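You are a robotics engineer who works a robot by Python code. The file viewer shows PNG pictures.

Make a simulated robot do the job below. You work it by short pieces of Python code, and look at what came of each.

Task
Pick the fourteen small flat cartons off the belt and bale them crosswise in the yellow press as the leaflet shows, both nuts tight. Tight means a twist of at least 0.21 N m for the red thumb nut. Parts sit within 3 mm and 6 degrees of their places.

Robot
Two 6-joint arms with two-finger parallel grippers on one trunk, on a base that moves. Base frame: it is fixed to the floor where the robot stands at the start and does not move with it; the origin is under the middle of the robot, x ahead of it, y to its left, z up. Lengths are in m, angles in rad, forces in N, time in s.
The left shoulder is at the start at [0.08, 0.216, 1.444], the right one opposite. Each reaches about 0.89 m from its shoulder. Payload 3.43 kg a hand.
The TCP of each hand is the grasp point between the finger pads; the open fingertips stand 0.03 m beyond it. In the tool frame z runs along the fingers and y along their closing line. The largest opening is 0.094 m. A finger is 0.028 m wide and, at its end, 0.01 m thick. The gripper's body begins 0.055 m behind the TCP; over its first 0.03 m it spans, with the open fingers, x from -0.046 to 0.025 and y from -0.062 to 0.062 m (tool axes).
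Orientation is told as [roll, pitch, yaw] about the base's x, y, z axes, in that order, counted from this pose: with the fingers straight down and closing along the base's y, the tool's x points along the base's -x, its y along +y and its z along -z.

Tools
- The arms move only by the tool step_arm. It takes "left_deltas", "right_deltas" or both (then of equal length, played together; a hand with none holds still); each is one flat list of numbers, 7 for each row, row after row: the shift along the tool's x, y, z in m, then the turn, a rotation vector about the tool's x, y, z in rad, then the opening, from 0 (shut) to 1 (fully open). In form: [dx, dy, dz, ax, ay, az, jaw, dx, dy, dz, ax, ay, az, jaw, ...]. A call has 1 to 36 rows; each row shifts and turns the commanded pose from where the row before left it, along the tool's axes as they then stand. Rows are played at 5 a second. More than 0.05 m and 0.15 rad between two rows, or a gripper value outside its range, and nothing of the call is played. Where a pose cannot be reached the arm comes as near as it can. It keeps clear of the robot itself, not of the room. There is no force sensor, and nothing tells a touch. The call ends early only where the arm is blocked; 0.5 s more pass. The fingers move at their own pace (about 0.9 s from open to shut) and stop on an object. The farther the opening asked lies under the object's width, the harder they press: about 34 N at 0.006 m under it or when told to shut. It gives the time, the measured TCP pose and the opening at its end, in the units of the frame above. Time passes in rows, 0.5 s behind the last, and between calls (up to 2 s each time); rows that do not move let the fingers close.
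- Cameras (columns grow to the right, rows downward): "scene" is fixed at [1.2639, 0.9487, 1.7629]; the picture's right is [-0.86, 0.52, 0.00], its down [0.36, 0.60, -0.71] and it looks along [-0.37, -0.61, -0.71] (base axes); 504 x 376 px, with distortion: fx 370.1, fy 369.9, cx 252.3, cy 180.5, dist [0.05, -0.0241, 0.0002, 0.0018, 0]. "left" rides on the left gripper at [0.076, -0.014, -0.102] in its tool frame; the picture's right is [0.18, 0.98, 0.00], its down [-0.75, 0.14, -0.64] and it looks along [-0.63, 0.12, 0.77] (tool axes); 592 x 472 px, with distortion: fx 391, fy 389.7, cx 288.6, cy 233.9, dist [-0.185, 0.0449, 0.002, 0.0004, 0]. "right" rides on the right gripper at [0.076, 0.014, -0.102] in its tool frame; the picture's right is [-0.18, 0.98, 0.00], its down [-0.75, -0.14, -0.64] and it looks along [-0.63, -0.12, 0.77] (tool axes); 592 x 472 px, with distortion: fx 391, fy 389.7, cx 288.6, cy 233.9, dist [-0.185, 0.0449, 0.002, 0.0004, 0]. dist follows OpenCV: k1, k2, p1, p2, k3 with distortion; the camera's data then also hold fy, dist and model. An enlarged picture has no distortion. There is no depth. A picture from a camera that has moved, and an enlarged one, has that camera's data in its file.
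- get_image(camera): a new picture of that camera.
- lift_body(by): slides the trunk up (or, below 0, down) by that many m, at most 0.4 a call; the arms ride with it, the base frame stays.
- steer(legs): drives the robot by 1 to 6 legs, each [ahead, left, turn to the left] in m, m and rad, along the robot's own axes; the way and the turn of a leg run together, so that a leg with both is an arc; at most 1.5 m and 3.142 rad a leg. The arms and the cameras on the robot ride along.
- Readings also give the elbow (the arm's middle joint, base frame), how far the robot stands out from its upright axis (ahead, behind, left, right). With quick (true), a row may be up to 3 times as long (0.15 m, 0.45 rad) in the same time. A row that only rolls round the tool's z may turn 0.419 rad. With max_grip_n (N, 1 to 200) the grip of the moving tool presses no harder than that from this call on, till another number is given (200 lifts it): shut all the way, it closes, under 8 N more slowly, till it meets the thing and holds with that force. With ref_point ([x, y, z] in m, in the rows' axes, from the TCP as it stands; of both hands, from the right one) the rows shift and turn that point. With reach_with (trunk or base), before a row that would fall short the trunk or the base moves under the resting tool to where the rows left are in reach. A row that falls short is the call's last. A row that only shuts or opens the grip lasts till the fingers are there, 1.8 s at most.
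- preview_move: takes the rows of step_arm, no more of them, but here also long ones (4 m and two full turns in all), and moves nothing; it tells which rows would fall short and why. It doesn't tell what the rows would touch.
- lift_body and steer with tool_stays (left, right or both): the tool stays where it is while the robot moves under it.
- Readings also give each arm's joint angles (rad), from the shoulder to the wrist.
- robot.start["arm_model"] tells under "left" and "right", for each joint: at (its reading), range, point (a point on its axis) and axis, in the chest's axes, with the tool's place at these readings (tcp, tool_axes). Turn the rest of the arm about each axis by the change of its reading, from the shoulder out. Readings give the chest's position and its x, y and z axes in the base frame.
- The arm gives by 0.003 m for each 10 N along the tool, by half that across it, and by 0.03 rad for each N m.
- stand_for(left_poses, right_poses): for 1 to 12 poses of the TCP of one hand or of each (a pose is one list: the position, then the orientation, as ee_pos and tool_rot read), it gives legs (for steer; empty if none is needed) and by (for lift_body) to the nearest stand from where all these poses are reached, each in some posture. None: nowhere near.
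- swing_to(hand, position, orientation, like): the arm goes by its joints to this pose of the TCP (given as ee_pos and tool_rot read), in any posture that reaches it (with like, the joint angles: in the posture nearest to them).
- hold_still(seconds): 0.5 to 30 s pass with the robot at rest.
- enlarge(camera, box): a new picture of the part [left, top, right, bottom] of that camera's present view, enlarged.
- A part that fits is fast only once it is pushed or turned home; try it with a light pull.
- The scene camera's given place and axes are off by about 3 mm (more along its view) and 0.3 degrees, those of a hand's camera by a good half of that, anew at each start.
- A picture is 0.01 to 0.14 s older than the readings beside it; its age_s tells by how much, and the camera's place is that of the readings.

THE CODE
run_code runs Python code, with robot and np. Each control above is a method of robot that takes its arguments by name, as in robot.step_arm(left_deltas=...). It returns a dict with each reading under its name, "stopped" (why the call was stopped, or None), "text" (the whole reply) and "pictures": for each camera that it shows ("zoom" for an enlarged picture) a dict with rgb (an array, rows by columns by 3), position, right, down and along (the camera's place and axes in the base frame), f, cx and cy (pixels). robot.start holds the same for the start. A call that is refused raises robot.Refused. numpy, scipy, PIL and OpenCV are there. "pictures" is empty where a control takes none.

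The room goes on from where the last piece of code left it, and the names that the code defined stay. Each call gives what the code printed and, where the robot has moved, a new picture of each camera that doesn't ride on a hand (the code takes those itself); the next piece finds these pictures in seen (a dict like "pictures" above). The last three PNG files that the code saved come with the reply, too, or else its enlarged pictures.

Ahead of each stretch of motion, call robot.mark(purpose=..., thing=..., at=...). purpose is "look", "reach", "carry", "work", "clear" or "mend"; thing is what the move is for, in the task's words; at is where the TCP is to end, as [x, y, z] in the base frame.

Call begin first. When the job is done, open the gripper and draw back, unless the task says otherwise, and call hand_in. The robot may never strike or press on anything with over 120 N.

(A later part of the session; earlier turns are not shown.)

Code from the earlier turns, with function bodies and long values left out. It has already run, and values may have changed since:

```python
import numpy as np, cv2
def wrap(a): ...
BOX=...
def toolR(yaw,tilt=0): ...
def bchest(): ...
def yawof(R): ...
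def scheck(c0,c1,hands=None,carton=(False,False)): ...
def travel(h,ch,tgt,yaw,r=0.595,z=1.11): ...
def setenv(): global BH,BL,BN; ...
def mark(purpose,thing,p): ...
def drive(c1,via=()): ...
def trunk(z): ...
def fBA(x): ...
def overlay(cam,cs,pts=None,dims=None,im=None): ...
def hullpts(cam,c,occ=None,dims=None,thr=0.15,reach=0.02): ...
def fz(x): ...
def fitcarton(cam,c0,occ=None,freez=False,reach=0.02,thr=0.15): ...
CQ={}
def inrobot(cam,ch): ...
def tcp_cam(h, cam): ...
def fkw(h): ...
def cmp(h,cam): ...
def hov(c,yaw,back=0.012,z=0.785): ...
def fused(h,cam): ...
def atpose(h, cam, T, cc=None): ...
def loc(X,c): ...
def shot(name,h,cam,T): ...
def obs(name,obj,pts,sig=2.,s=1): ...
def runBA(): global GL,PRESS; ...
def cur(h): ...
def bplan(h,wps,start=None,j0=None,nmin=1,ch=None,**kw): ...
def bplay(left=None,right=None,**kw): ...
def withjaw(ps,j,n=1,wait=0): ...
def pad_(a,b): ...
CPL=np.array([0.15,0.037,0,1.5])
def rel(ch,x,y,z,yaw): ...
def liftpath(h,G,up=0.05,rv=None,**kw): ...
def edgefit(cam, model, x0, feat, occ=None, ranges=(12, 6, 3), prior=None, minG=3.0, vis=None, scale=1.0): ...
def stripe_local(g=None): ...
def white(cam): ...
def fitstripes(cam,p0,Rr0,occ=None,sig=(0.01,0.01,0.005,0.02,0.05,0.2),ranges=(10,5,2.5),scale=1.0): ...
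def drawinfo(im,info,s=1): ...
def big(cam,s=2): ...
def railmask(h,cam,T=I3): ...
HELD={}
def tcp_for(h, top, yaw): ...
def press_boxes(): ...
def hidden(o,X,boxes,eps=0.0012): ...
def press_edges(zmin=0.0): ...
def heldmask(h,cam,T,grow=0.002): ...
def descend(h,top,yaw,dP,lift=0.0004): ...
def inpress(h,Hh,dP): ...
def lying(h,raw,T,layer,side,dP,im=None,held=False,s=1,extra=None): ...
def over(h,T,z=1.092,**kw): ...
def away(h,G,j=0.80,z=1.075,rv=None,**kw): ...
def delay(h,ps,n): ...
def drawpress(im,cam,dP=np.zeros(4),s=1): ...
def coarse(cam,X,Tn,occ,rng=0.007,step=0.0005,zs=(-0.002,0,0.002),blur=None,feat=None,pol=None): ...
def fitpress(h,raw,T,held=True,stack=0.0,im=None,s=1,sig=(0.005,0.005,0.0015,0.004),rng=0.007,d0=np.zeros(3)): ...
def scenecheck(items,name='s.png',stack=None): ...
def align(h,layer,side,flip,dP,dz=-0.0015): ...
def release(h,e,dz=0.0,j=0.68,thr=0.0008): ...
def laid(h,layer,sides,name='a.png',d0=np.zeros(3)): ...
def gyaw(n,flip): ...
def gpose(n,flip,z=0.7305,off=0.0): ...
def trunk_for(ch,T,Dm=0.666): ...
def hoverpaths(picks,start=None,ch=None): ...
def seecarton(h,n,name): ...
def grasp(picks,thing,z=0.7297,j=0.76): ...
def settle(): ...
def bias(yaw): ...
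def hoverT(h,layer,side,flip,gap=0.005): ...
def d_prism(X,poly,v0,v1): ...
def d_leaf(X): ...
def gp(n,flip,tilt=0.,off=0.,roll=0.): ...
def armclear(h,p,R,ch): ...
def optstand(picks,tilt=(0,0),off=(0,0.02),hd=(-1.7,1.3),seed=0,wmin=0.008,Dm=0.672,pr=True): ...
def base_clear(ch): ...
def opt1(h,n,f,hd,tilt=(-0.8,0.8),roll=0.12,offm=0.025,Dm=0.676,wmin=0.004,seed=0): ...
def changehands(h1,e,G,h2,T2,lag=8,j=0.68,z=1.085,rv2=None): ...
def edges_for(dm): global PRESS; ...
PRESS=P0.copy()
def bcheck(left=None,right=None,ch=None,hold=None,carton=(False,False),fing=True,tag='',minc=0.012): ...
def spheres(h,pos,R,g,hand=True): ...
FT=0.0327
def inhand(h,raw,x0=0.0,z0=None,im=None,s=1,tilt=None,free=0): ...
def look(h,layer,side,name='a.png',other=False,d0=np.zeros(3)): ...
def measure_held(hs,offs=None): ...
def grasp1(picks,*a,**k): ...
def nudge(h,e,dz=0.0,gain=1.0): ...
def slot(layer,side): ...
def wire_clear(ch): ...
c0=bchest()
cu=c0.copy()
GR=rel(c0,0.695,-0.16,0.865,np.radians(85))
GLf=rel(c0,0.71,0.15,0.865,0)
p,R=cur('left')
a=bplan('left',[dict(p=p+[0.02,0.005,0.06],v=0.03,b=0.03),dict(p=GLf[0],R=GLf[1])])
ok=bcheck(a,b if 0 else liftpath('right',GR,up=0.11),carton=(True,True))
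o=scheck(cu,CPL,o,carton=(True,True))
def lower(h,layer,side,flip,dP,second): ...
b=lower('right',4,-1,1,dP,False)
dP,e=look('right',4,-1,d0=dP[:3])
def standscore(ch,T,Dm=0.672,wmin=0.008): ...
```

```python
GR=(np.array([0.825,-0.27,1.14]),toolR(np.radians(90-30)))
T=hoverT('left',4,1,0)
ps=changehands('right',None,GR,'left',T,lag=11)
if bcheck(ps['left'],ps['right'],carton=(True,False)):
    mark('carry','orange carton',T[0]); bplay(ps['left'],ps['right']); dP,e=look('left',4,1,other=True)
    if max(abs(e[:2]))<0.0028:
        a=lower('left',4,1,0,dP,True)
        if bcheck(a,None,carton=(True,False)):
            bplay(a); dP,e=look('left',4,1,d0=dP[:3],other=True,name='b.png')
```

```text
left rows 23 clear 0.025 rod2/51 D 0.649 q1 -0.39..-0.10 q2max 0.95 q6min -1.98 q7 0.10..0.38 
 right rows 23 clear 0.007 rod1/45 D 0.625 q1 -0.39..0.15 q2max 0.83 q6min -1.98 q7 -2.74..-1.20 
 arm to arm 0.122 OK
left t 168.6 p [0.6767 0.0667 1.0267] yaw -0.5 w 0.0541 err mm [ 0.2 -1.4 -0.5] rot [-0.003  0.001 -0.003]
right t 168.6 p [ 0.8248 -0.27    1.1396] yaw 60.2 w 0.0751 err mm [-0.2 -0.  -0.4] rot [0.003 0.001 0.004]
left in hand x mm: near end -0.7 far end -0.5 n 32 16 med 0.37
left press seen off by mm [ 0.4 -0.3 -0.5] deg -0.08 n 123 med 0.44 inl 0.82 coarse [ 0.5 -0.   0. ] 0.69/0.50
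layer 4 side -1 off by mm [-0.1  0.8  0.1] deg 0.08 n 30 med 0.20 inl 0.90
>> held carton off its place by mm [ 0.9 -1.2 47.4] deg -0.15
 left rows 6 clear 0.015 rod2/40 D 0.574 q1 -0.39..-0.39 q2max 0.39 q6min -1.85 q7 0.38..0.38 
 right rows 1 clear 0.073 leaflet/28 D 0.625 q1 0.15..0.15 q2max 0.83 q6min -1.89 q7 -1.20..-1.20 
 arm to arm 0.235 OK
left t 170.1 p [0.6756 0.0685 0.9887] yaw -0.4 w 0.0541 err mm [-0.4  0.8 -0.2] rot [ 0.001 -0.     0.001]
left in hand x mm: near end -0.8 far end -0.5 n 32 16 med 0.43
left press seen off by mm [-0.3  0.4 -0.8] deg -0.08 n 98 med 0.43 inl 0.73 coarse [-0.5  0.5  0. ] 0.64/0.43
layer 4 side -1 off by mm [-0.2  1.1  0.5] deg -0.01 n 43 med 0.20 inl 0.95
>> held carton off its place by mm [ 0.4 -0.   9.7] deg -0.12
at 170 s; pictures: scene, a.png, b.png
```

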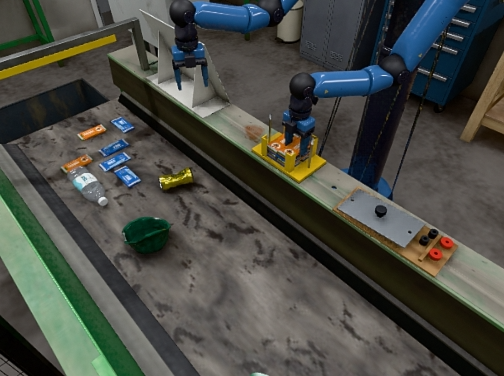

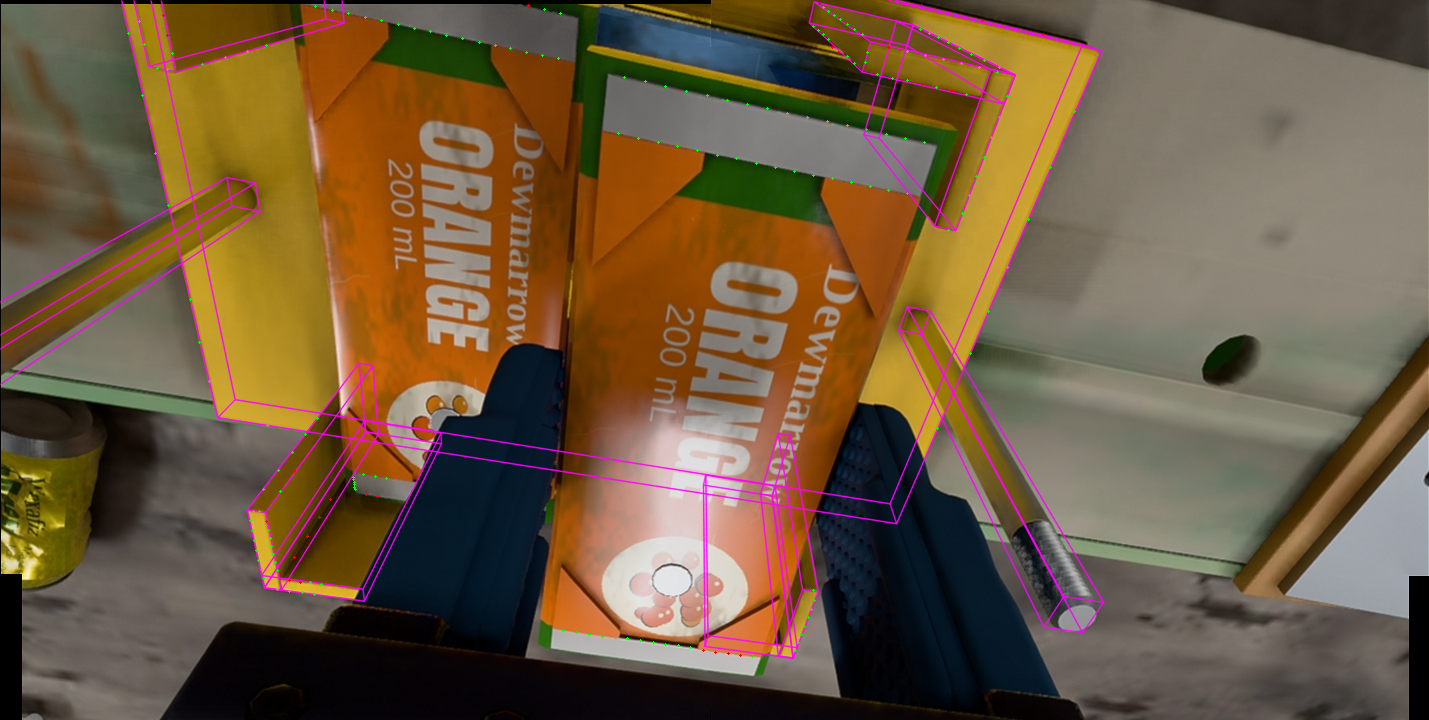

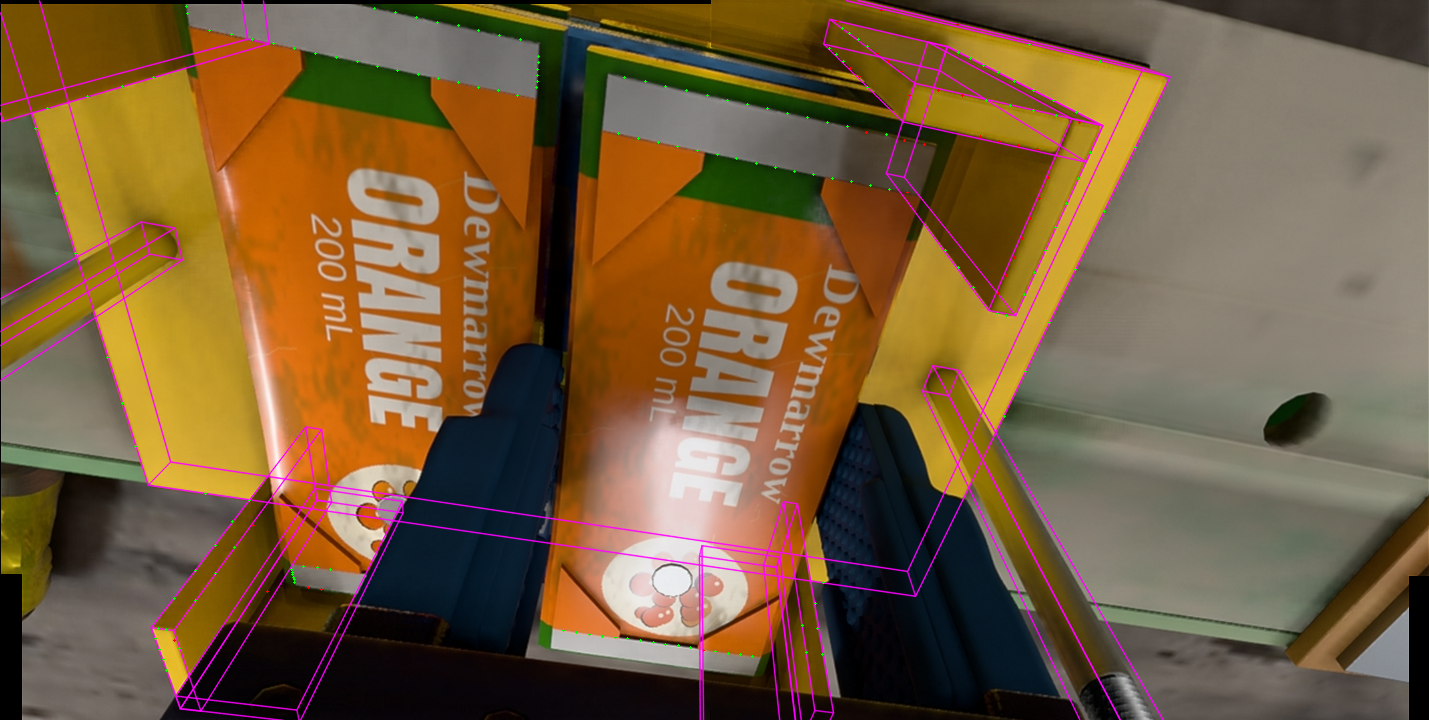

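```python
bplay(release('left',np.zeros(3))); out=laid('left',4,(-1,1),d0=dP[:3],name='b.png')
c0=bchest(); C5=np.array([0.44,-0.01,np.radians(30),1.5]); print('wire',wire_clear(C5))
GLf=rel(c0,0.30,0.62,1.03,np.radians(20)); p,R=cur('left')
a=bplan('left',[dict(p=p+[0,0,0.018],v=0.012,b=0),dict(p=[p[0],p[1],1.10],v=0.04,b=0.03),dict(p=[0.72,0.42,1.10],R=toolR(np.radians(10)),b=0.15),dict(p=GLf[0],R=GLf[1],j=0.8)])
ok=bcheck(a,None); o=scheck(c0,C5,dict(left=GLf,right=cur('right')))
if ok and max(np.linalg.norm(d[:2]) for d in out)<0.0022:
    mark('clear','orange carton',GLf[0]); bplay(a); scenecheck([(4,-1),(4,1)])
    mark('reach','blue carton',gpose('B5',1)[0]); drive(C5)
    picks=dict(right=('B5',1,0.)); T_=dict(right=gpose('B5',1,z=0.7315)); c1=bchest(); c1[3]=trunk_for(c1,T_,0.668); print(c1)
    G=travel('right',bchest(),CQ['B5'],gyaw('B5',1),r=0.60,z=1.12); b=bplan('right',[dict(p=G[0],R=G[1])]); ok=bcheck(None,b)
    o=scheck(bchest(),c1,dict(left=cur('left'),right=G)); hp=hoverpaths(picks,o,c1); ok&=bcheck(None,hp['right'],ch=c1,hold=o) and bcheck(None,[(*T_['right'],0.76)],ch=c1,hold=o)
```

```text
left t 170.9 p [0.6755 0.0691 0.9887] yaw -0.4 w 0.0641 err mm [-0.1  0.6  0. ] rot [-0.001 -0.     0.   ]
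left press seen off by mm [-0.3  0.6 -0.7] deg 0.01 n 110 med 0.49 inl 0.67 coarse [-0.   0.5  0. ] 0.65/0.38
layer 4 side -1 off by mm [-0.1  1.1  0.8] deg -0.14 n 38 med 0.23 inl 1.00
layer 4 side 1 off by mm [ 0.5  0.2 -0.7] deg -0.23 n 88 med 0.40 inl 0.84
wire 0.010252369383245478
 left rows 23 clear 0.002 rod2/47 D 0.569 q1 -0.39..1.07 q2max 0.49 q6min -1.98 q7 -0.72..0.38 
 right rows 1 clear 0.074 leaflet/28 D 0.625 q1 0.15..0.15 q2max 0.83 q6min -1.89 q7 -1.20..-1.20 
 arm to arm 0.227 NOT OK
ride left clear 0.148 tray/42 ends [0.39  0.677 1.031] yaw 50
ride right clear 0.074 leaflet/28 ends [1.181 0.062 1.141] yaw 90
ride leg [ 0.274 -0.123  0.523] base clear 0.277
at 171 s; pictures: scene, b.png
```

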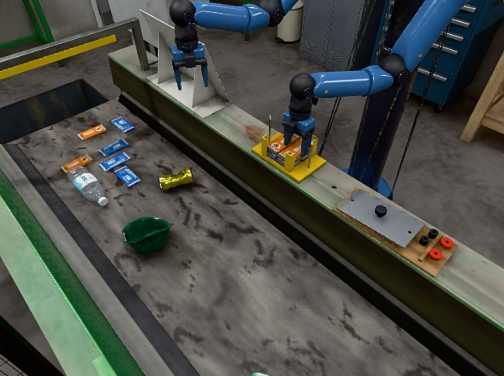

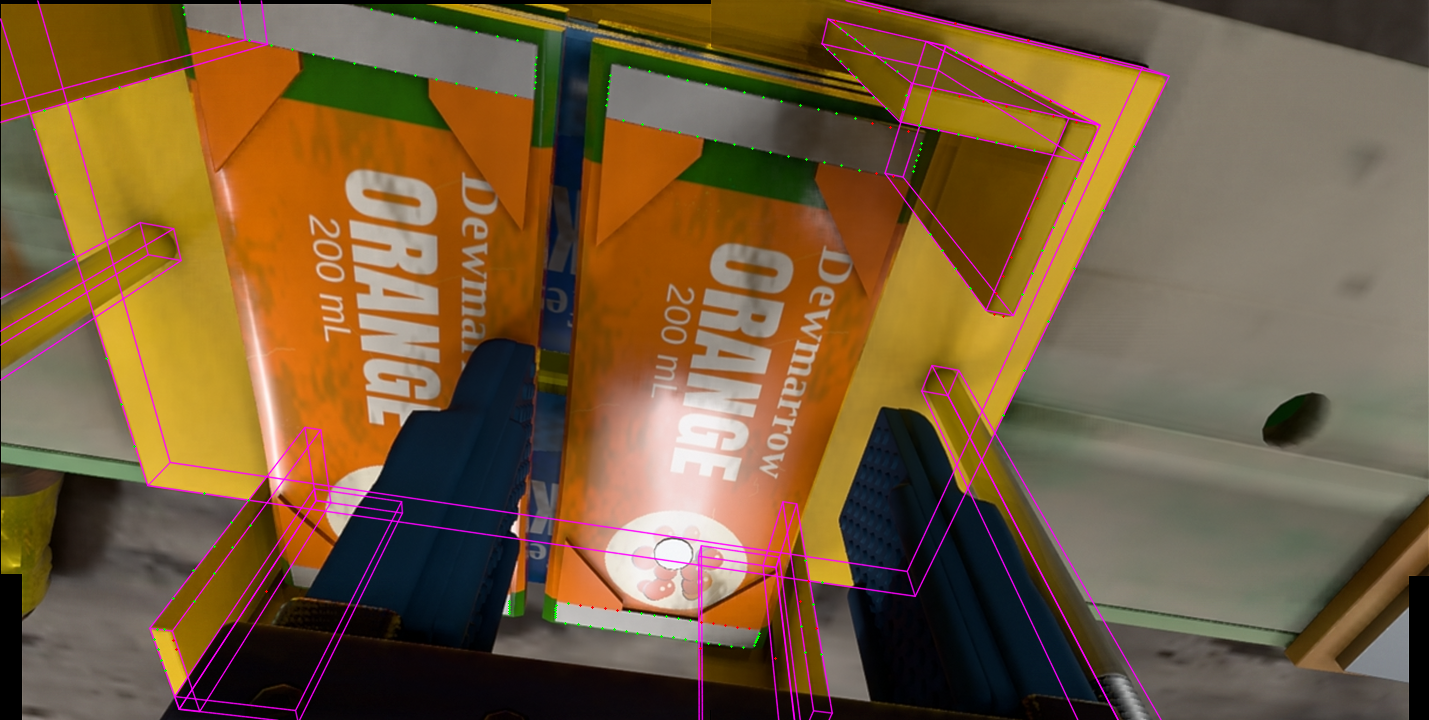

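```python
a=bplan('left',[dict(p=p+[0,0,0.018],v=0.012,b=0),dict(p=[p[0]+0.003,p[1]-0.004,1.06],v=0.04,b=0.01),dict(p=[p[0]+0.03,p[1]+0.01,1.105],b=0.02),dict(p=[0.72,0.42,1.10],R=toolR(np.radians(10)),b=0.15),dict(p=GLf[0],R=GLf[1],j=0.8)])
ok=bcheck(a,None)
if ok:
    mark('clear','orange carton',GLf[0]); bplay(a); scenecheck([(4,-1),(4,1)])
    mark('reach','blue carton',gpose('B5',1)[0]); drive(C5)
    picks=dict(right=('B5',1,0.)); T_=dict(right=gpose('B5',1,z=0.7315)); c1=bchest(); c1[3]=trunk_for(c1,T_,0.668); print(c1)
    G=travel('right',bchest(),CQ['B5'],gyaw('B5',1),r=0.60,z=1.12); b=bplan('right',[dict(p=G[0],R=G[1])]); ok=bcheck(None,b)
    o=scheck(bchest(),c1,dict(left=cur('left'),right=G)); hp=hoverpaths(picks,o,c1); ok&=bcheck(None,hp['right'],ch=c1,hold=o) and bcheck(None,[(*T_['right'],0.76)],ch=c1,hold=o)
```

```text
left rows 23 clear 0.002 rod2/47 D 0.568 q1 -0.39..1.07 q2max 0.54 q6min -1.98 q7 -0.72..0.38 
 right rows 1 clear 0.074 leaflet/28 D 0.625 q1 0.15..0.15 q2max 0.83 q6min -1.89 q7 -1.20..-1.20 
 arm to arm 0.231 NOT OK
at 171 s; pictures: none, as the robot has not moved
```

```python
pu,pv=PRESS[:2]
BOX.update(press=([pu-0.067,pv-0.067,0.9],[pu+0.067,pv+0.067,0.989]),pbase=([pu-0.07,pv-0.112,0.9],[pu+0.07,pv+0.112,0.914]),rod1=([pu-0.004,pv-0.096,0.9],[pu+0.004,pv-0.088,1.038]),rod2=([pu-0.004,pv+0.088,0.9],[pu+0.004,pv+0.096,1.038])); setenv()
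ok=bcheck(a,None)
if ok:
    mark('clear','orange carton',GLf[0]); bplay(a); scenecheck([(4,-1),(4,1)])
    mark('reach','blue carton',gpose('B5',1)[0]); drive(C5)
    picks=dict(right=('B5',1,0.)); T_=dict(right=gpose('B5',1,z=0.7315)); c1=bchest(); c1[3]=trunk_for(c1,T_,0.668); print(c1)
    G=travel('right',bchest(),CQ['B5'],gyaw('B5',1),r=0.60,z=1.12); b=bplan('right',[dict(p=G[0],R=G[1])]); ok=bcheck(None,b)
    o=scheck(bchest(),c1,dict(left=cur('left'),right=G)); hp=hoverpaths(picks,o,c1); ok&=bcheck(None,hp['right'],ch=c1,hold=o) and bcheck(None,[(*T_['right'],0.76)],ch=c1,hold=o)
```

```text
left rows 23 clear 0.005 rod2/47 D 0.568 q1 -0.39..1.07 q2max 0.54 q6min -1.98 q7 -0.72..0.38 
 right rows 1 clear 0.074 leaflet/28 D 0.625 q1 0.15..0.15 q2max 0.83 q6min -1.89 q7 -1.20..-1.20 
 arm to arm 0.231 OK
left t 176.5 p [0.4467 0.6562 1.0313] yaw 20.3 w 0.0741 err mm [ 0.6 -1.   1.3] rot [ 0.001 -0.001  0.004]
scene press seen off by mm [ 1.  -0.7  0. ] deg 0.12 n 235 med 0.15 inl 0.77 coarse [2.5 1.  2. ] 0.68/0.68
scene: layer 4 side -1 off by mm [0.3 1.3 0. ] deg -0.25 n 83 med 0.24 inl 0.96
scene: layer 4 side 1 off by mm [0.5 0.4 0. ] deg -0.11 n 61 med 0.18 inl 0.95
drove to [ 0.4342 -0.0078  0.5286  1.4998] aim [ 0.44  -0.01   0.524  1.5  ] dt 3.4 stands out [0.732, 0.382, 0.673, 0.393]
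[ 0.4342 -0.0078  0.5286  1.3064]
 left rows 1 clear 0.191 tray/42 D 0.530 q1 1.07..1.07 q2max 0.32 q6min -1.91 q7 -0.71..-0.71 
 right rows 16 clear 0.105 leaflet/11 D 0.625 q1 0.17..1.16 q2max 0.81 q6min -1.98 q7 -2.20..-1.22 
 arm to arm 0.291 OK
ride left clear 0.160 tray/12 ends [0.382 0.678 0.839] yaw 51
ride right clear 0.049 leaflet/8 ends [ 1.098 -0.506  0.927] yaw 90
ride leg [0. 0. 0.] base clear 0.291
 left rows 1 clear 0.160 tray/12 D 0.530 q1 1.07..1.07 q2max 0.32 q6min -1.91 q7 -0.71..-0.71 
 right rows 6 clear 0.037 bottle/42 D 0.648 q1 1.16..1.17 q2max 0.78 q6min -1.83 q7 -2.21..-2.20 
 arm to arm 0.291 OK
 left rows 1 clear 0.160 tray/12 D 0.530 q1 1.07..1.07 q2max 0.32 q6min -1.91 q7 -0.71..-0.71 
 right rows 1 clear 0.042 bottle/42 D 0.668 q1 1.16..1.16 q2max 0.68 q6min -1.33 q7 -2.20..-2.20 
 arm to arm 0.291 OK
at 180 s; pictures: scene, s.png
```

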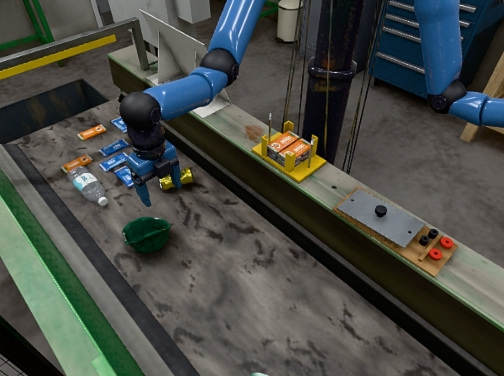

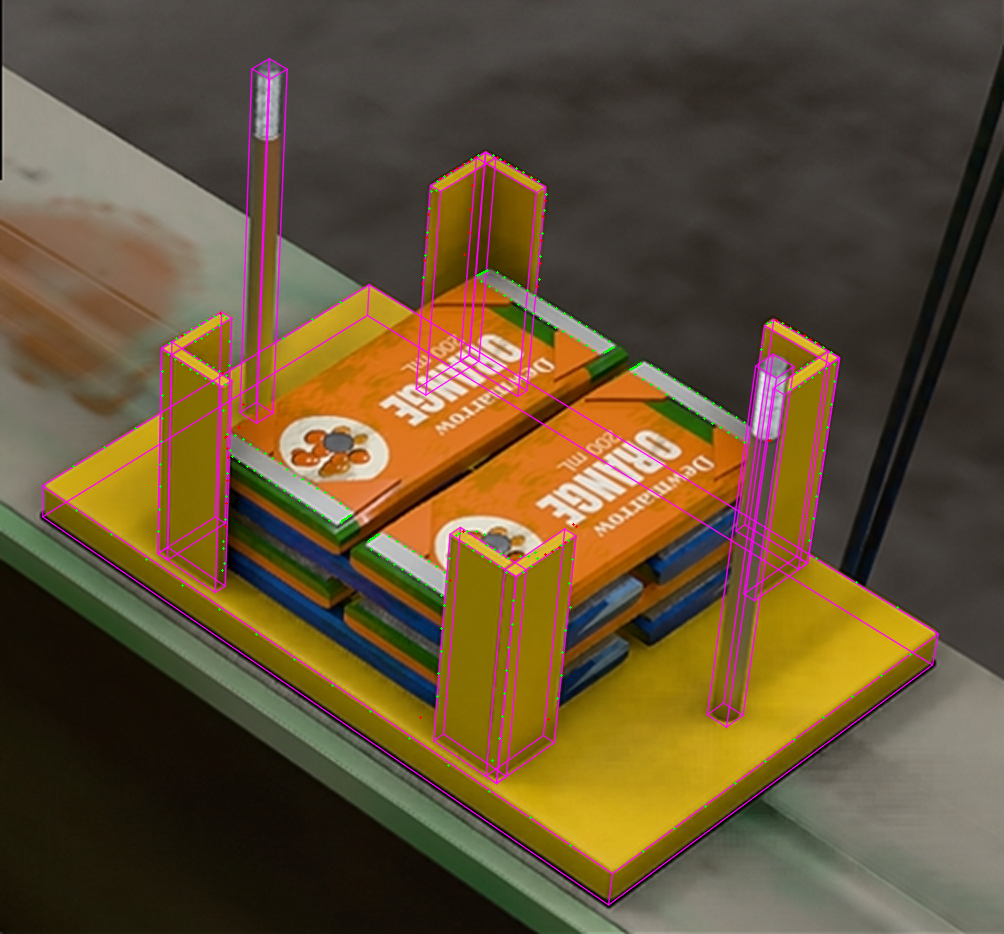

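```python
if ok:
    bplay(None,b); trunk(c1[3]); hp=hoverpaths(picks); bplay(None,hp['right']); seecarton('right','B5','a.png')
    if grasp1(picks,'blue carton',dict(right=0.7315)): measure_held(['right'])
```

```text
right t 183.5 p [ 1.0981 -0.5066  1.1199] yaw 90.1 w 0.0751 err mm [ 0.5 -0.7 -0.1] rot [-0.001  0.002  0.002]
trunk [ 0.4346 -0.0085  0.5284  1.3071] dt 2.9
right t 188.0 p [ 1.0612 -0.4889  0.7796] yaw 90.1 w 0.0751 err mm [-0.9  1.2 -0.4] rot [-0.002  0.001  0.001]
right B5 [ 1.0596 -0.4764  0.708 ] moved mm [-2.5  3.7] deg -0.6 n 87 med 0.39 inl 0.91 0.73/0.64
 left rows 1 clear 0.158 tray/12 D 0.529 q1 1.06..1.06 q2max 0.32 q6min -1.91 q7 -0.71..-0.71 
 right rows 6 clear 0.042 bottle/42 D 0.664 q1 1.15..1.16 q2max 0.65 q6min -1.50 q7 -2.20..-2.18 
 arm to arm 0.291 OK
right t 190.9 p [ 1.06   -0.4766  0.7313] yaw 89.1 w 0.0546 err mm [ 0.4 -0.2 -0.2] rot [ 0.006 -0.002 -0.005]
right in hand x mm: near end -0.5 far end -0.4 n 32 16 med 0.45
at 191 s; pictures: scene, a.png, h.png
```

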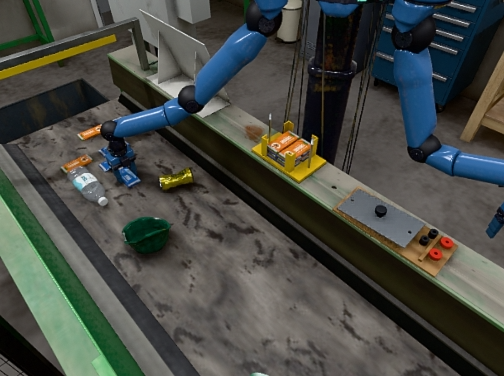

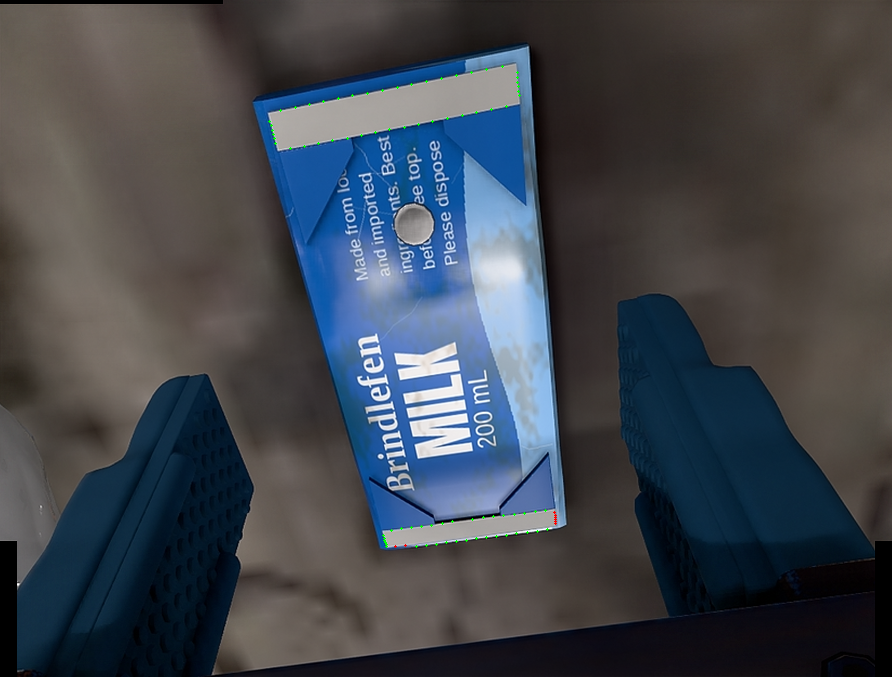

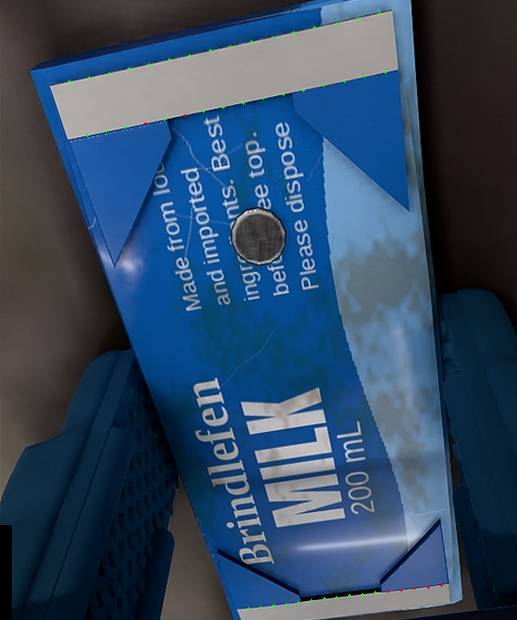

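```python
def bring(h,layer,side,flip,G_rel,via=(),stand=None,thing='blue carton'):
    stand=CPL if stand is None else stand
    c0=bchest(); cu=c0.copy(); cu[3]=1.5; ca=(h=='left',h=='right'); hands={k:cur(k) for k in('left','right')}
    o=scheck(c0,cu,hands,carton=ca); G=rel(c0,*G_rel)
    ps=bplan(h,[*via,dict(p=G[0],R=G[1])],start=o[h],ch=cu); ok=bcheck(**{h:ps},ch=cu,hold=o,carton=ca); o[h]=G; scheck(cu,stand,o,carton=ca)
    if not ok: return None
    T=hoverT(h,layer,side,flip); mark('carry',thing,T[0]); trunk(1.5)
    bplay(**{h:bplan(h,[*via,dict(p=G[0],R=G[1])])}); drive(stand); settle()
    ps=over(h,T)
    if not bcheck(**{h:ps},carton=ca): return None
    bplay(**{h:ps}); return look(h,layer,side,other=False)
dP,e=bring('right',5,1,1,(0.665,-0.22,1.11,np.radians(80)),via=[dict(p=[1.13,-0.30,1.05],R=toolR(np.radians(96)),b=0.12)])
if max(abs(e[:2]))<0.0028:
    b=lower('right',5,1,1,dP,False)
    if bcheck(None,b,carton=(False,True)):
        bplay(None,b); dP,e=look('right',5,1,d0=dP[:3],name='b.png')
```

```text
ride left clear 0.159 tray/12 ends [0.384 0.677 1.032] yaw 51
ride right clear 0.049 leaflet/9 ends [ 1.06  -0.477  0.924] yaw 89
ride leg [0. 0. 0.] base clear 0.290
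 left rows 1 clear 0.190 tray/42 D 0.529 q1 1.07..1.07 q2max 0.32 q6min -1.91 q7 -0.71..-0.71 
 right rows 18 clear 0.073 leaflet/12 D 0.659 q1 0.01..1.14 q2max 0.74 q6min -1.95 q7 -2.17..-1.40 
 arm to arm 0.291 OK
ride left clear 0.142 tray/42 ends [0.451 0.655 1.032] yaw 20
ride right clear 0.104 leaflet/28 ends [ 0.815 -0.183  1.11 ] yaw 80
ride leg [-0.266  0.12  -0.528] base clear 0.280
trunk [ 0.4358 -0.0091  0.5284  1.499 ] dt 2.9
right t 197.8 p [1.1203 0.1376 1.1102] yaw 110.3 w 0.0542 err mm [0.2 0.8 0.2] rot [-0.003 -0.003  0.001]
drove to [ 0.1506  0.035  -0.0015  1.4984] aim [0.15  0.037 0.    1.5  ] dt 2.4 stands out [0.718, 0.389, 0.672, 0.354]
 left rows 1 clear 0.145 tray/42 D 0.529 q1 1.07..1.07 q2max 0.31 q6min -1.91 q7 -0.71..-0.71 
 right rows 11 clear 0.026 rod1/53 D 0.608 q1 -0.42..-0.01 q2max 0.72 q6min -1.97 q7 -1.39..-1.14 
 arm to arm 0.291 OK
right t 203.3 p [0.7076 0.0396 1.0256] yaw 89.8 w 0.0542 err mm [ 1.1  1.1 -0.6] rot [-0.003  0.     0.001]
right in hand x mm: near end -0.5 far end -0.4 n 32 16 med 0.45
right press seen off by mm [-0.7  1.7 -1.1] deg 0.04 n 87 med 0.43 inl 0.84 coarse [-0.5  1.5  0. ] 0.64/0.49
>> held carton off its place by mm [ 1.8  0.5 37. ] deg 0.07
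 left rows 1 clear 0.144 tray/42 D 0.529 q1 1.07..1.07 q2max 0.31 q6min -1.91 q7 -0.71..-0.71 
 right rows 6 clear 0.027 rod2/49 D 0.609 q1 -0.43..-0.43 q2max 0.51 q6min -1.78 q7 -1.14..-1.14 
 arm to arm 0.291 OK
right t 204.8 p [0.7049 0.0375 0.9917] yaw 89.7 w 0.0542 err mm [-1.2 -1.6  0.8] rot [-0.     0.001 -0.   ]
right in hand x mm: near end -0.5 far end -0.4 n 32 16 med 0.48
right press seen off by mm [-1.   1.5  0.7] deg 0.05 n 76 med 0.49 inl 0.66 coarse [-0.5 -0.   2. ] 0.64/0.49
>> held carton off its place by mm [-0.6 -1.4  1.3] deg 0.06
at 205 s; pictures: scene, a.png, b.png
```

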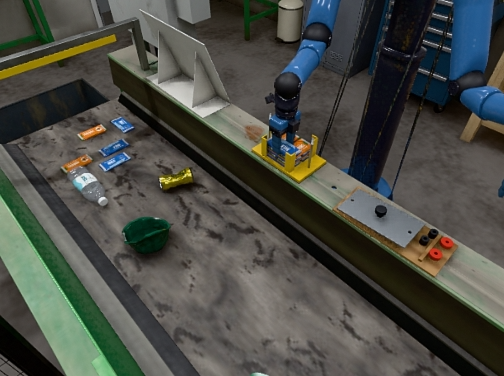

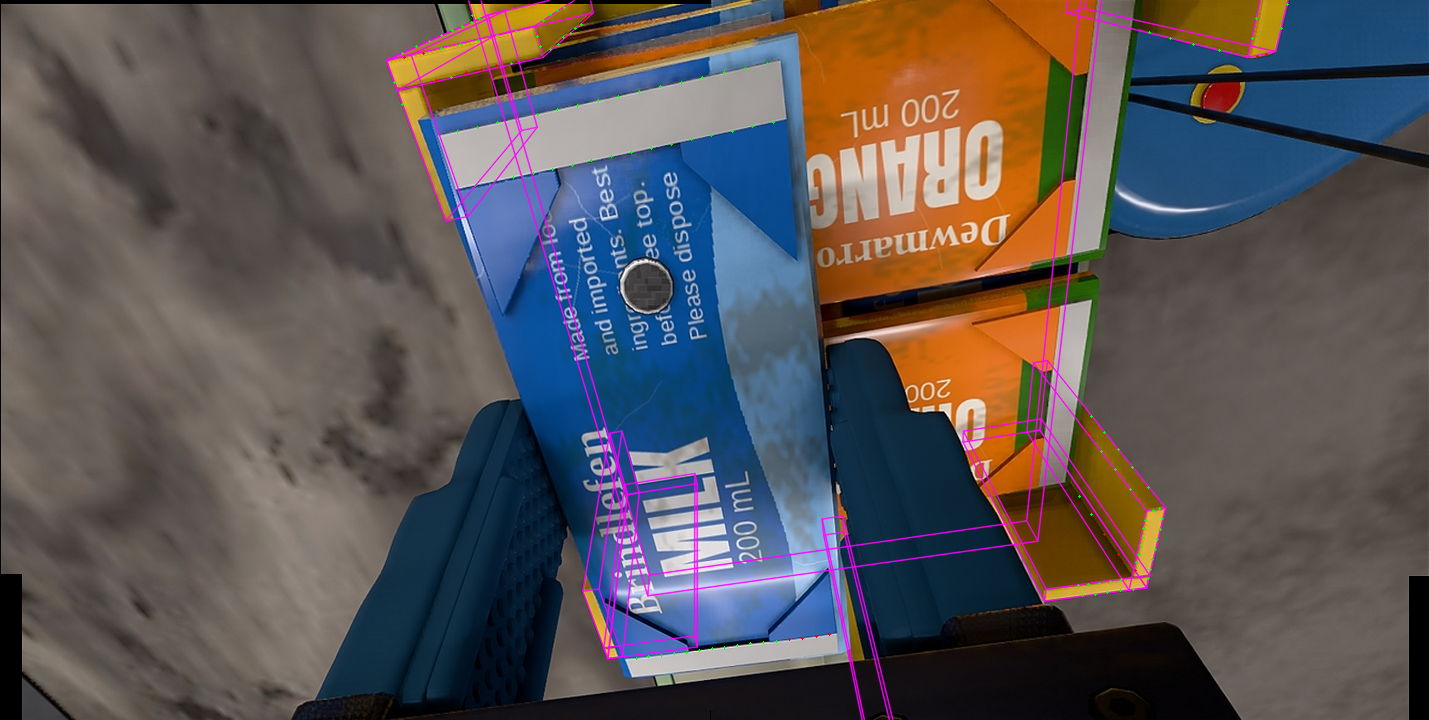

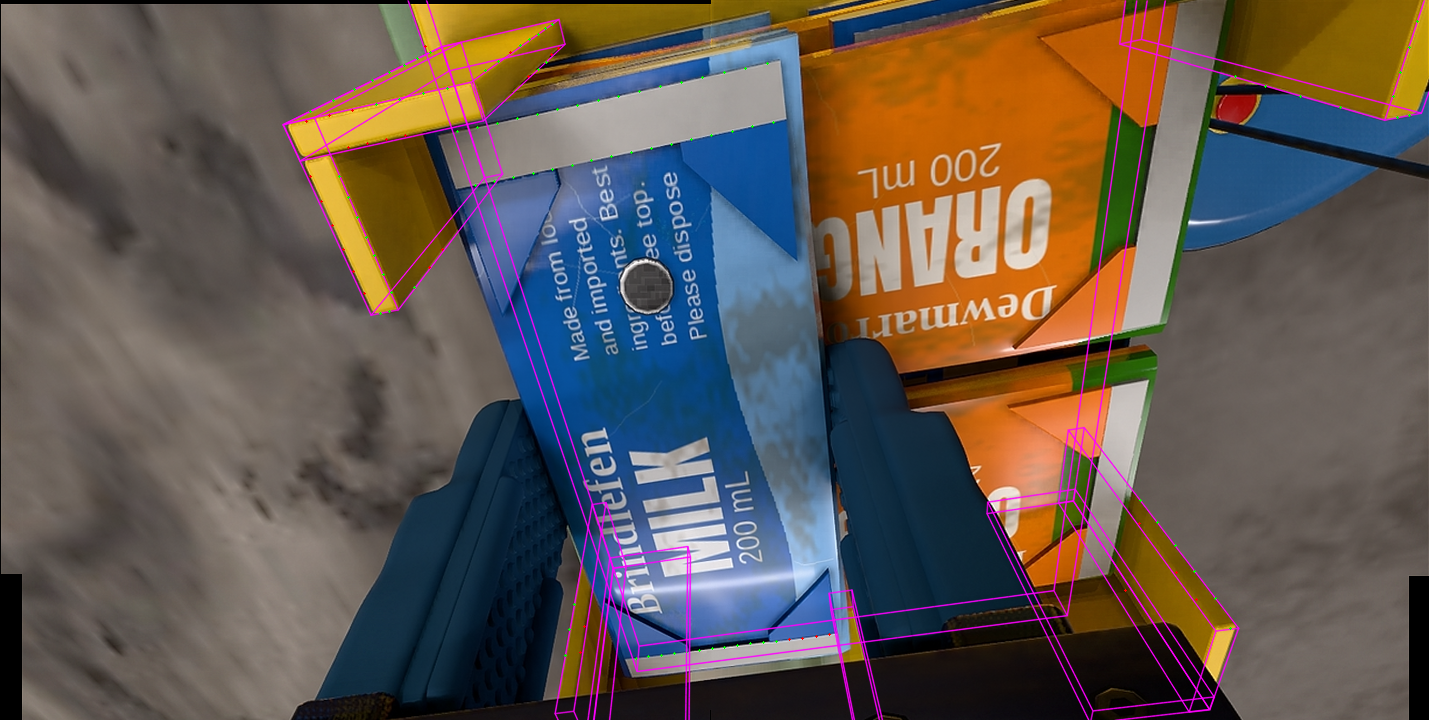

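```python
bplay(None,release('right',e*0.75)); out=laid('right',5,(1,),d0=dP[:3],name='b.png')
def fetch(h,n,flip,off,stand,G0,z,tilt=0.,Dm=0.668,r=0.60,zt=1.12,minc=0.012,go=True):
    c0=bchest(); hands={k:cur(k) for k in('left','right')}; p,R=hands[h]
    a=bplan(h,[dict(p=p+[0,0,0.018],v=0.012,b=0),dict(p=[p[0]+0.002,p[1],1.065],v=0.04,b=0.01),dict(p=[p[0]+0.035,p[1],1.105],b=0.02),dict(p=G0[0],R=G0[1],j=0.8)])
    ok=bcheck(**{h:a}); hands[h]=G0; o=scheck(c0,stand,hands); print('wire %.3f'%wire_clear(stand))
    T_={h:gpose(n,flip,z=z,off=off)}
    def rest(ch,o):
        c1=ch.copy(); c1[3]=trunk_for(c1,T_,Dm); G=travel(h,ch,T_[h][0],gyaw(n,flip),r=r,z=zt); b=bplan(h,[dict(p=G[0],R=G[1])],start=o[h],ch=ch,j0=0.8); ok=bcheck(**{h:b},ch=ch,hold=o)
        o=dict(o); o[h]=G; o=scheck(ch,c1,o); hp=hoverpaths({h:(n,flip,off)},o,c1); ok&=bcheck(**hp,ch=c1,hold=o,minc=minc) and bcheck(**{h:[(*T_[h],0.76)]},ch=c1,hold=o,minc=minc); print('trunk',c1[3]); return ok,c1,b
    ok&=rest(stand,o)[0]
    if not(ok and go): return False
    mark('reach',{'B':'blue','O':'orange'}[n[0]]+' carton',T_[h][0]); bplay(**{h:a}); drive(stand); settle()
    ok,c1,b=rest(bchest(),{k:cur(k) for k in('left','right')})
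    if not ok: return False
    bplay(**{h:b}); trunk(c1[3]); bplay(**hoverpaths({h:(n,flip,off)})); seecarton(h,n,'a.png'); return True
for n in('B6','B7','B8','O5','O6'): CQ[n][:2]+=[-0.002,0.003]
C6=np.array([0.43,-0.045,np.radians(42),1.5])
if np.linalg.norm(out[0][:2])<0.002: ok=fetch('right','B6',1,0.,C6,(np.array([0.825,-0.27,1.14]),toolR(np.radians(10))),0.7335,r=0.615)
```

```text
right t 205.9 p [0.7061 0.0393 0.9906] yaw 89.7 w 0.064 err mm [ 0.8  1.  -1.1] rot [ 0.005 -0.006 -0.001]
right press seen off by mm [-0.   1.8 -0.5] deg -0.04 n 77 med 0.32 inl 0.78 coarse [ 1.5  0.5 -2. ] 0.65/0.55
layer 5 side 1 off by mm [ 0.   0.  -0.2] deg 0.22 n 71 med 0.30 inl 0.93
 left rows 1 clear 0.144 tray/42 D 0.529 q1 1.06..1.06 q2max 0.31 q6min -1.91 q7 -0.71..-0.71 
 right rows 17 clear 0.050 rod2/27 D 0.626 q1 -0.43..0.15 q2max 0.83 q6min -1.97 q7 -1.17..-0.33 
 arm to arm 0.291 OK
ride left clear 0.146 tray/42 ends [0.24  0.616 1.033] yaw 62
ride right clear 0.089 leaflet/28 ends [1.14  0.181 1.14 ] yaw 52
ride leg [ 0.241 -0.183  0.734] base clear 0.275
wire 0.010
 left rows 1 clear 0.318 tray/42 D 0.529 q1 1.07..1.07 q2max 0.32 q6min -1.91 q7 -0.71..-0.71 
 right rows 21 clear 0.093 leaflet/12 D 0.639 q1 0.17..1.55 q2max 0.85 q6min -1.98 q7 -0.82..-0.33 
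 arm to arm 0.291 OK
ride left clear 0.227 ledge/10 ends [0.24  0.616 0.748] yaw 62
ride right clear 0.029 leaflet/8 ends [ 1.056 -0.599  0.835] yaw 0
ride leg [0. 0. 0.] base clear 0.285
 left rows 1 clear 0.227 ledge/10 D 0.529 q1 1.07..1.07 q2max 0.32 q6min -1.91 q7 -0.71..-0.71 
 right rows 4 clear 0.049 leaflet/7 D 0.644 q1 1.55..1.56 q2max 0.84 q6min -1.78 q7 -0.83..-0.82 
 arm to arm 0.291 OK
 left rows 1 clear 0.227 ledge/10 D 0.529 q1 1.07..1.07 q2max 0.32 q6min -1.91 q7 -0.71..-0.71 
 right rows 1 clear 0.049 leaflet/7 D 0.668 q1 1.55..1.55 q2max 0.84 q6min -1.49 q7 -0.82..-0.82 
 arm to arm 0.291 OK
trunk 1.2150517273551023
right t 210.2 p [ 0.8253 -0.2709  1.1397] yaw 10.1 w 0.0751 err mm [ 0.3 -0.9 -0.3] rot [0.004 0.006 0.001]
drove to [ 0.4264 -0.0483  0.7288  1.499 ] aim [ 0.43  -0.045  0.733  1.5  ] dt 3.1 stands out [0.726, 0.382, 0.673, 0.36]
 left rows 1 clear 0.317 tray/42 D 0.529 q1 1.07..1.07 q2max 0.32 q6min -1.91 q7 -0.71..-0.71 
 right rows 21 clear 0.091 leaflet/11 D 0.639 q1 0.17..1.53 q2max 0.85 q6min -1.98 q7 -0.81..-0.33 
 arm to arm 0.291 OK
ride left clear 0.228 ledge/11 ends [0.241 0.614 0.75 ] yaw 62
ride right clear 0.026 leaflet/8 ends [ 1.057 -0.599  0.837] yaw 0
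ride leg [0. 0. 0.] base clear 0.283
 left rows 1 clear 0.228 ledge/11 D 0.529 q1 1.07..1.07 q2max 0.32 q6min -1.91 q7 -0.71..-0.71 
 right rows 4 clear 0.045 leaflet/7 D 0.644 q1 1.54..1.55 q2max 0.84 q6min -1.79 q7 -0.82..-0.81 
 arm to arm 0.291 OK
 left rows 1 clear 0.228 ledge/11 D 0.529 q1 1.07..1.07 q2max 0.32 q6min -1.91 q7 -0.71..-0.71 
 right rows 1 clear 0.045 leaflet/7 D 0.668 q1 1.53..1.53 q2max 0.84 q6min -1.49 q7 -0.81..-0.81 
 arm to arm 0.291 OK
trunk 1.2168509310066287
right t 218.9 p [ 1.0578 -0.6001  1.1179] yaw 0.4 w 0.0751 err mm [ 1.1 -0.9 -2.1] rot [ 0.001 -0.004  0.002]
trunk [ 0.428  -0.0477  0.7284  1.2176] dt 4.0
right t 224.2 p [ 1.0405 -0.5929  0.7786] yaw 0.0 w 0.0751 err mm [-0.8  0.8 -1.4] rot [-0.001  0.001 -0.004]
right B6 [ 1.0515 -0.5929  0.7087] moved mm [0.2 0.7] deg -0.5 n 88 med 0.24 inl 0.86 0.73/0.64
at 224 s; pictures: scene, b.png, a.png
```

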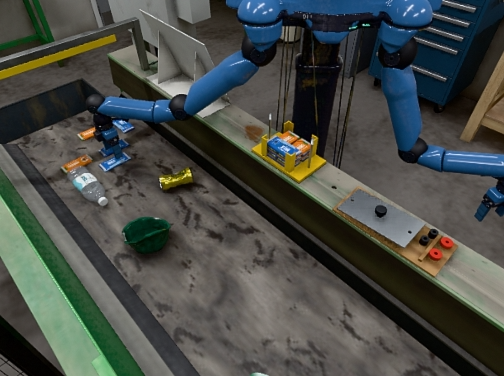

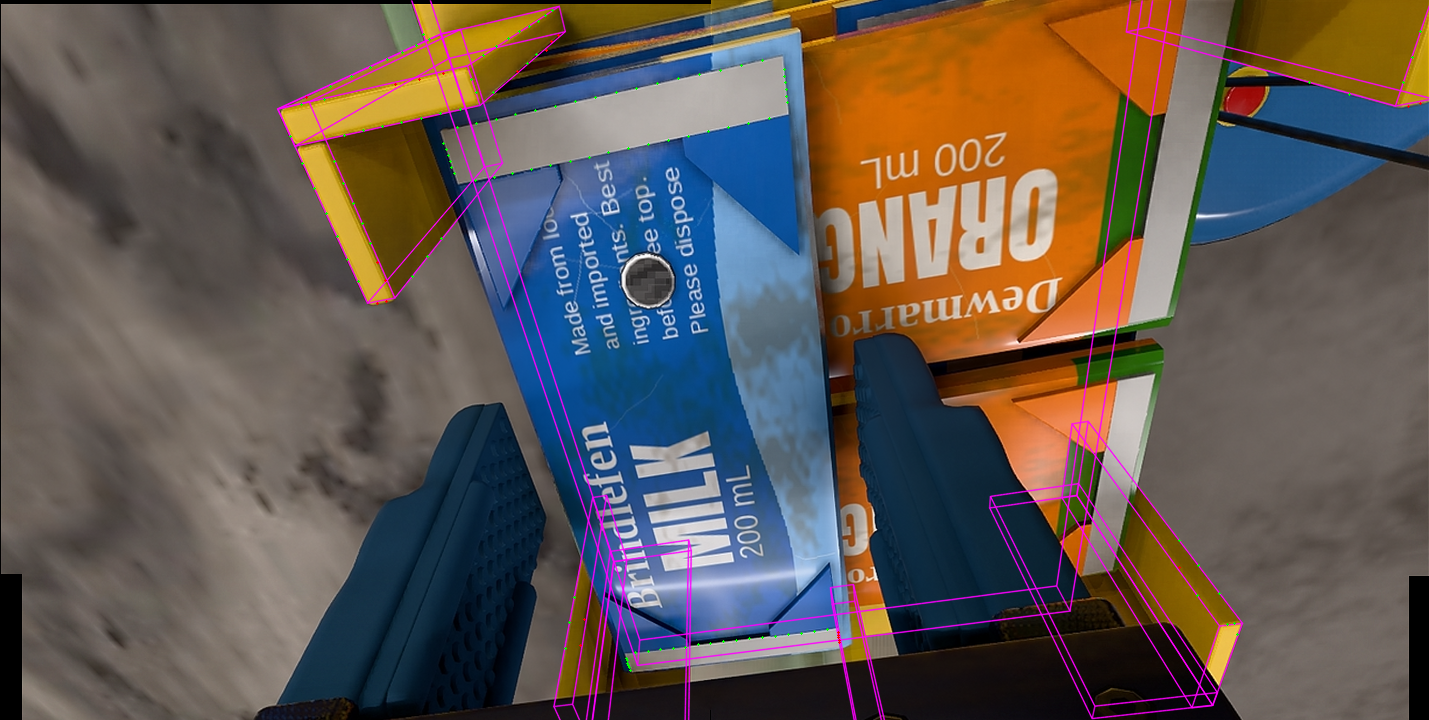

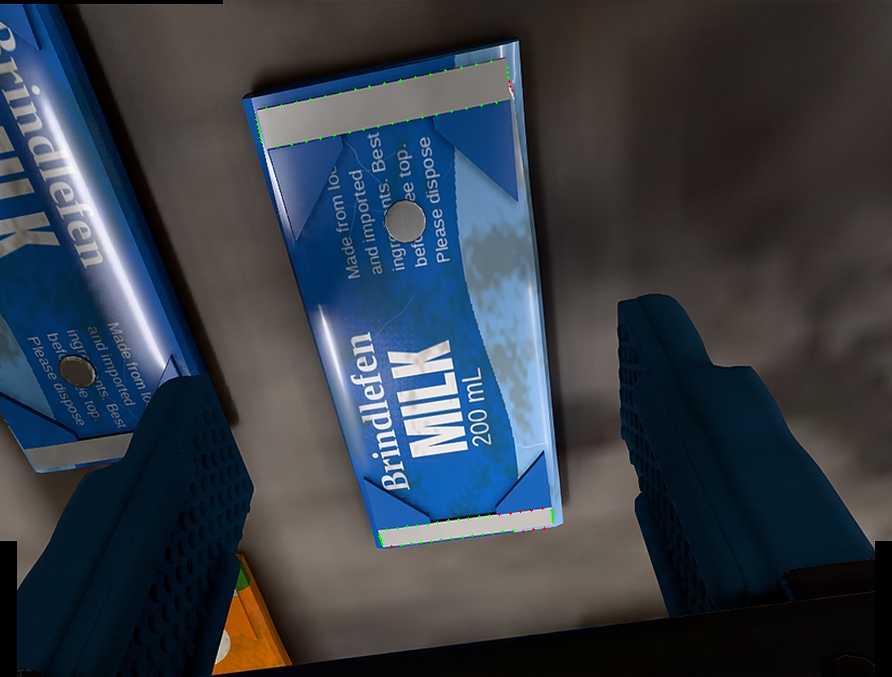

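```python
picks=dict(right=('B6',1,0.))
if grasp1(picks,'blue carton',dict(right=0.7335)):
    measure_held(['right'])
    r_=bring('right',5,-1,1,(0.665,-0.22,1.11,np.radians(70)),via=[dict(p=[1.16,-0.35,1.09],R=toolR(np.radians(35)),b=0.15)])
    if r_ is not None:
        dP,e=r_
        if max(abs(e[:2]))<0.0028:
            b=lower('right',5,-1,1,dP,True)
            if bcheck(None,b,carton=(False,True)):
                bplay(None,b); dP,e=look('right',5,-1,d0=dP[:3],name='b.png',other=True)
```

```text
left rows 1 clear 0.227 ledge/11 D 0.529 q1 1.07..1.07 q2max 0.31 q6min -1.91 q7 -0.71..-0.71 
 right rows 6 clear 0.046 leaflet/7 D 0.668 q1 1.53..1.54 q2max 0.83 q6min -1.65 q7 -0.81..-0.80 
 arm to arm 0.291 OK
right t 227.2 p [ 1.0513 -0.5933  0.7352] yaw 0.0 w 0.0541 err mm [-0.2 -0.4  1.7] rot [0.001 0.004 0.004]
right in hand x mm: near end -0.5 far end -0.5 n 32 16 med 0.31
ride left clear 0.227 ledge/11 ends [0.242 0.614 1.032] yaw 62
ride right clear 0.026 leaflet/8 ends [ 1.051 -0.593  1.018] yaw 0
ride leg [0. 0. 0.] base clear 0.283
 left rows 1 clear 0.316 tray/42 D 0.529 q1 1.07..1.07 q2max 0.31 q6min -1.91 q7 -0.71..-0.71 
 right rows 23 clear 0.092 leaflet/11 D 0.663 q1 0.01..1.52 q2max 0.81 q6min -1.98 q7 -1.23..-0.81 
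 arm to arm 0.291 OK
ride left clear 0.142 tray/42 ends [0.452 0.655 1.032] yaw 20
ride right clear 0.100 leaflet/28 ends [ 0.815 -0.183  1.11 ] yaw 70
ride leg [-0.235  0.182 -0.728] base clear 0.273
trunk [ 0.428  -0.0484  0.7284  1.4993] dt 4.0
right t 236.3 p [1.0744 0.2293 1.1106] yaw 111.6 w 0.054 err mm [ 3.6 -1.6  0.6] rot [-0.001  0.006 -0.002]
drove to [0.1493 0.0354 0.0003 1.4997] aim [0.15  0.037 0.    1.5  ] dt 2.7 stands out [0.723, 0.383, 0.672, 0.361]
 left rows 1 clear 0.146 tray/42 D 0.529 q1 1.07..1.07 q2max 0.32 q6min -1.91 q7 -0.71..-0.71 
 right rows 12 clear 0.010 rod1/53 D 0.610 q1 -0.48..-0.01 q2max 0.72 q6min -1.98 q7 -1.23..-1.08 
 arm to arm 0.291 OK
right t 242.2 p [0.6459 0.0386 1.0304] yaw 89.6 w 0.054 err mm [ 0.4 -0.3  0.4] rot [ 0.    -0.004 -0.002]
right in hand x mm: near end -0.5 far end -0.6 n 32 15 med 0.31
right press seen off by mm [-0.7  0.9 -0.5] deg 0.04 n 87 med 0.30 inl 0.74 coarse [-1.  1.  0.] 0.72/0.56
>> held carton off its place by mm [ 1.2  0.  37.3] deg -0.11
 left rows 1 clear 0.146 tray/42 D 0.529 q1 1.07..1.07 q2max 0.32 q6min -1.91 q7 -0.71..-0.71 
 right rows 6 clear 0.028 rod2/48 D 0.556 q1 -0.48..-0.48 q2max 0.35 q6min -1.88 q7 -1.08..-1.08 
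 arm to arm 0.291 OK
right t 243.9 p [0.645  0.0389 1.0005] yaw 89.6 w 0.054 err mm [0.2 0.3 0.7] rot [0.    0.001 0.   ]
right in hand x mm: near end -0.5 far end -0.6 n 32 15 med 0.29
right press seen off by mm [-0.8  1.1  0.1] deg 0.13 n 66 med 0.40 inl 0.77 coarse [-0.   0.5  0. ] 0.65/0.51
layer 5 side 1 off by mm [-0.   0.   0.1] deg -0.11 n 55 med 0.24 inl 0.98
>> held carton off its place by mm [0.4 0.1 6.9] deg -0.10
at 244 s; pictures: scene, h.png, a.png, b.png
```

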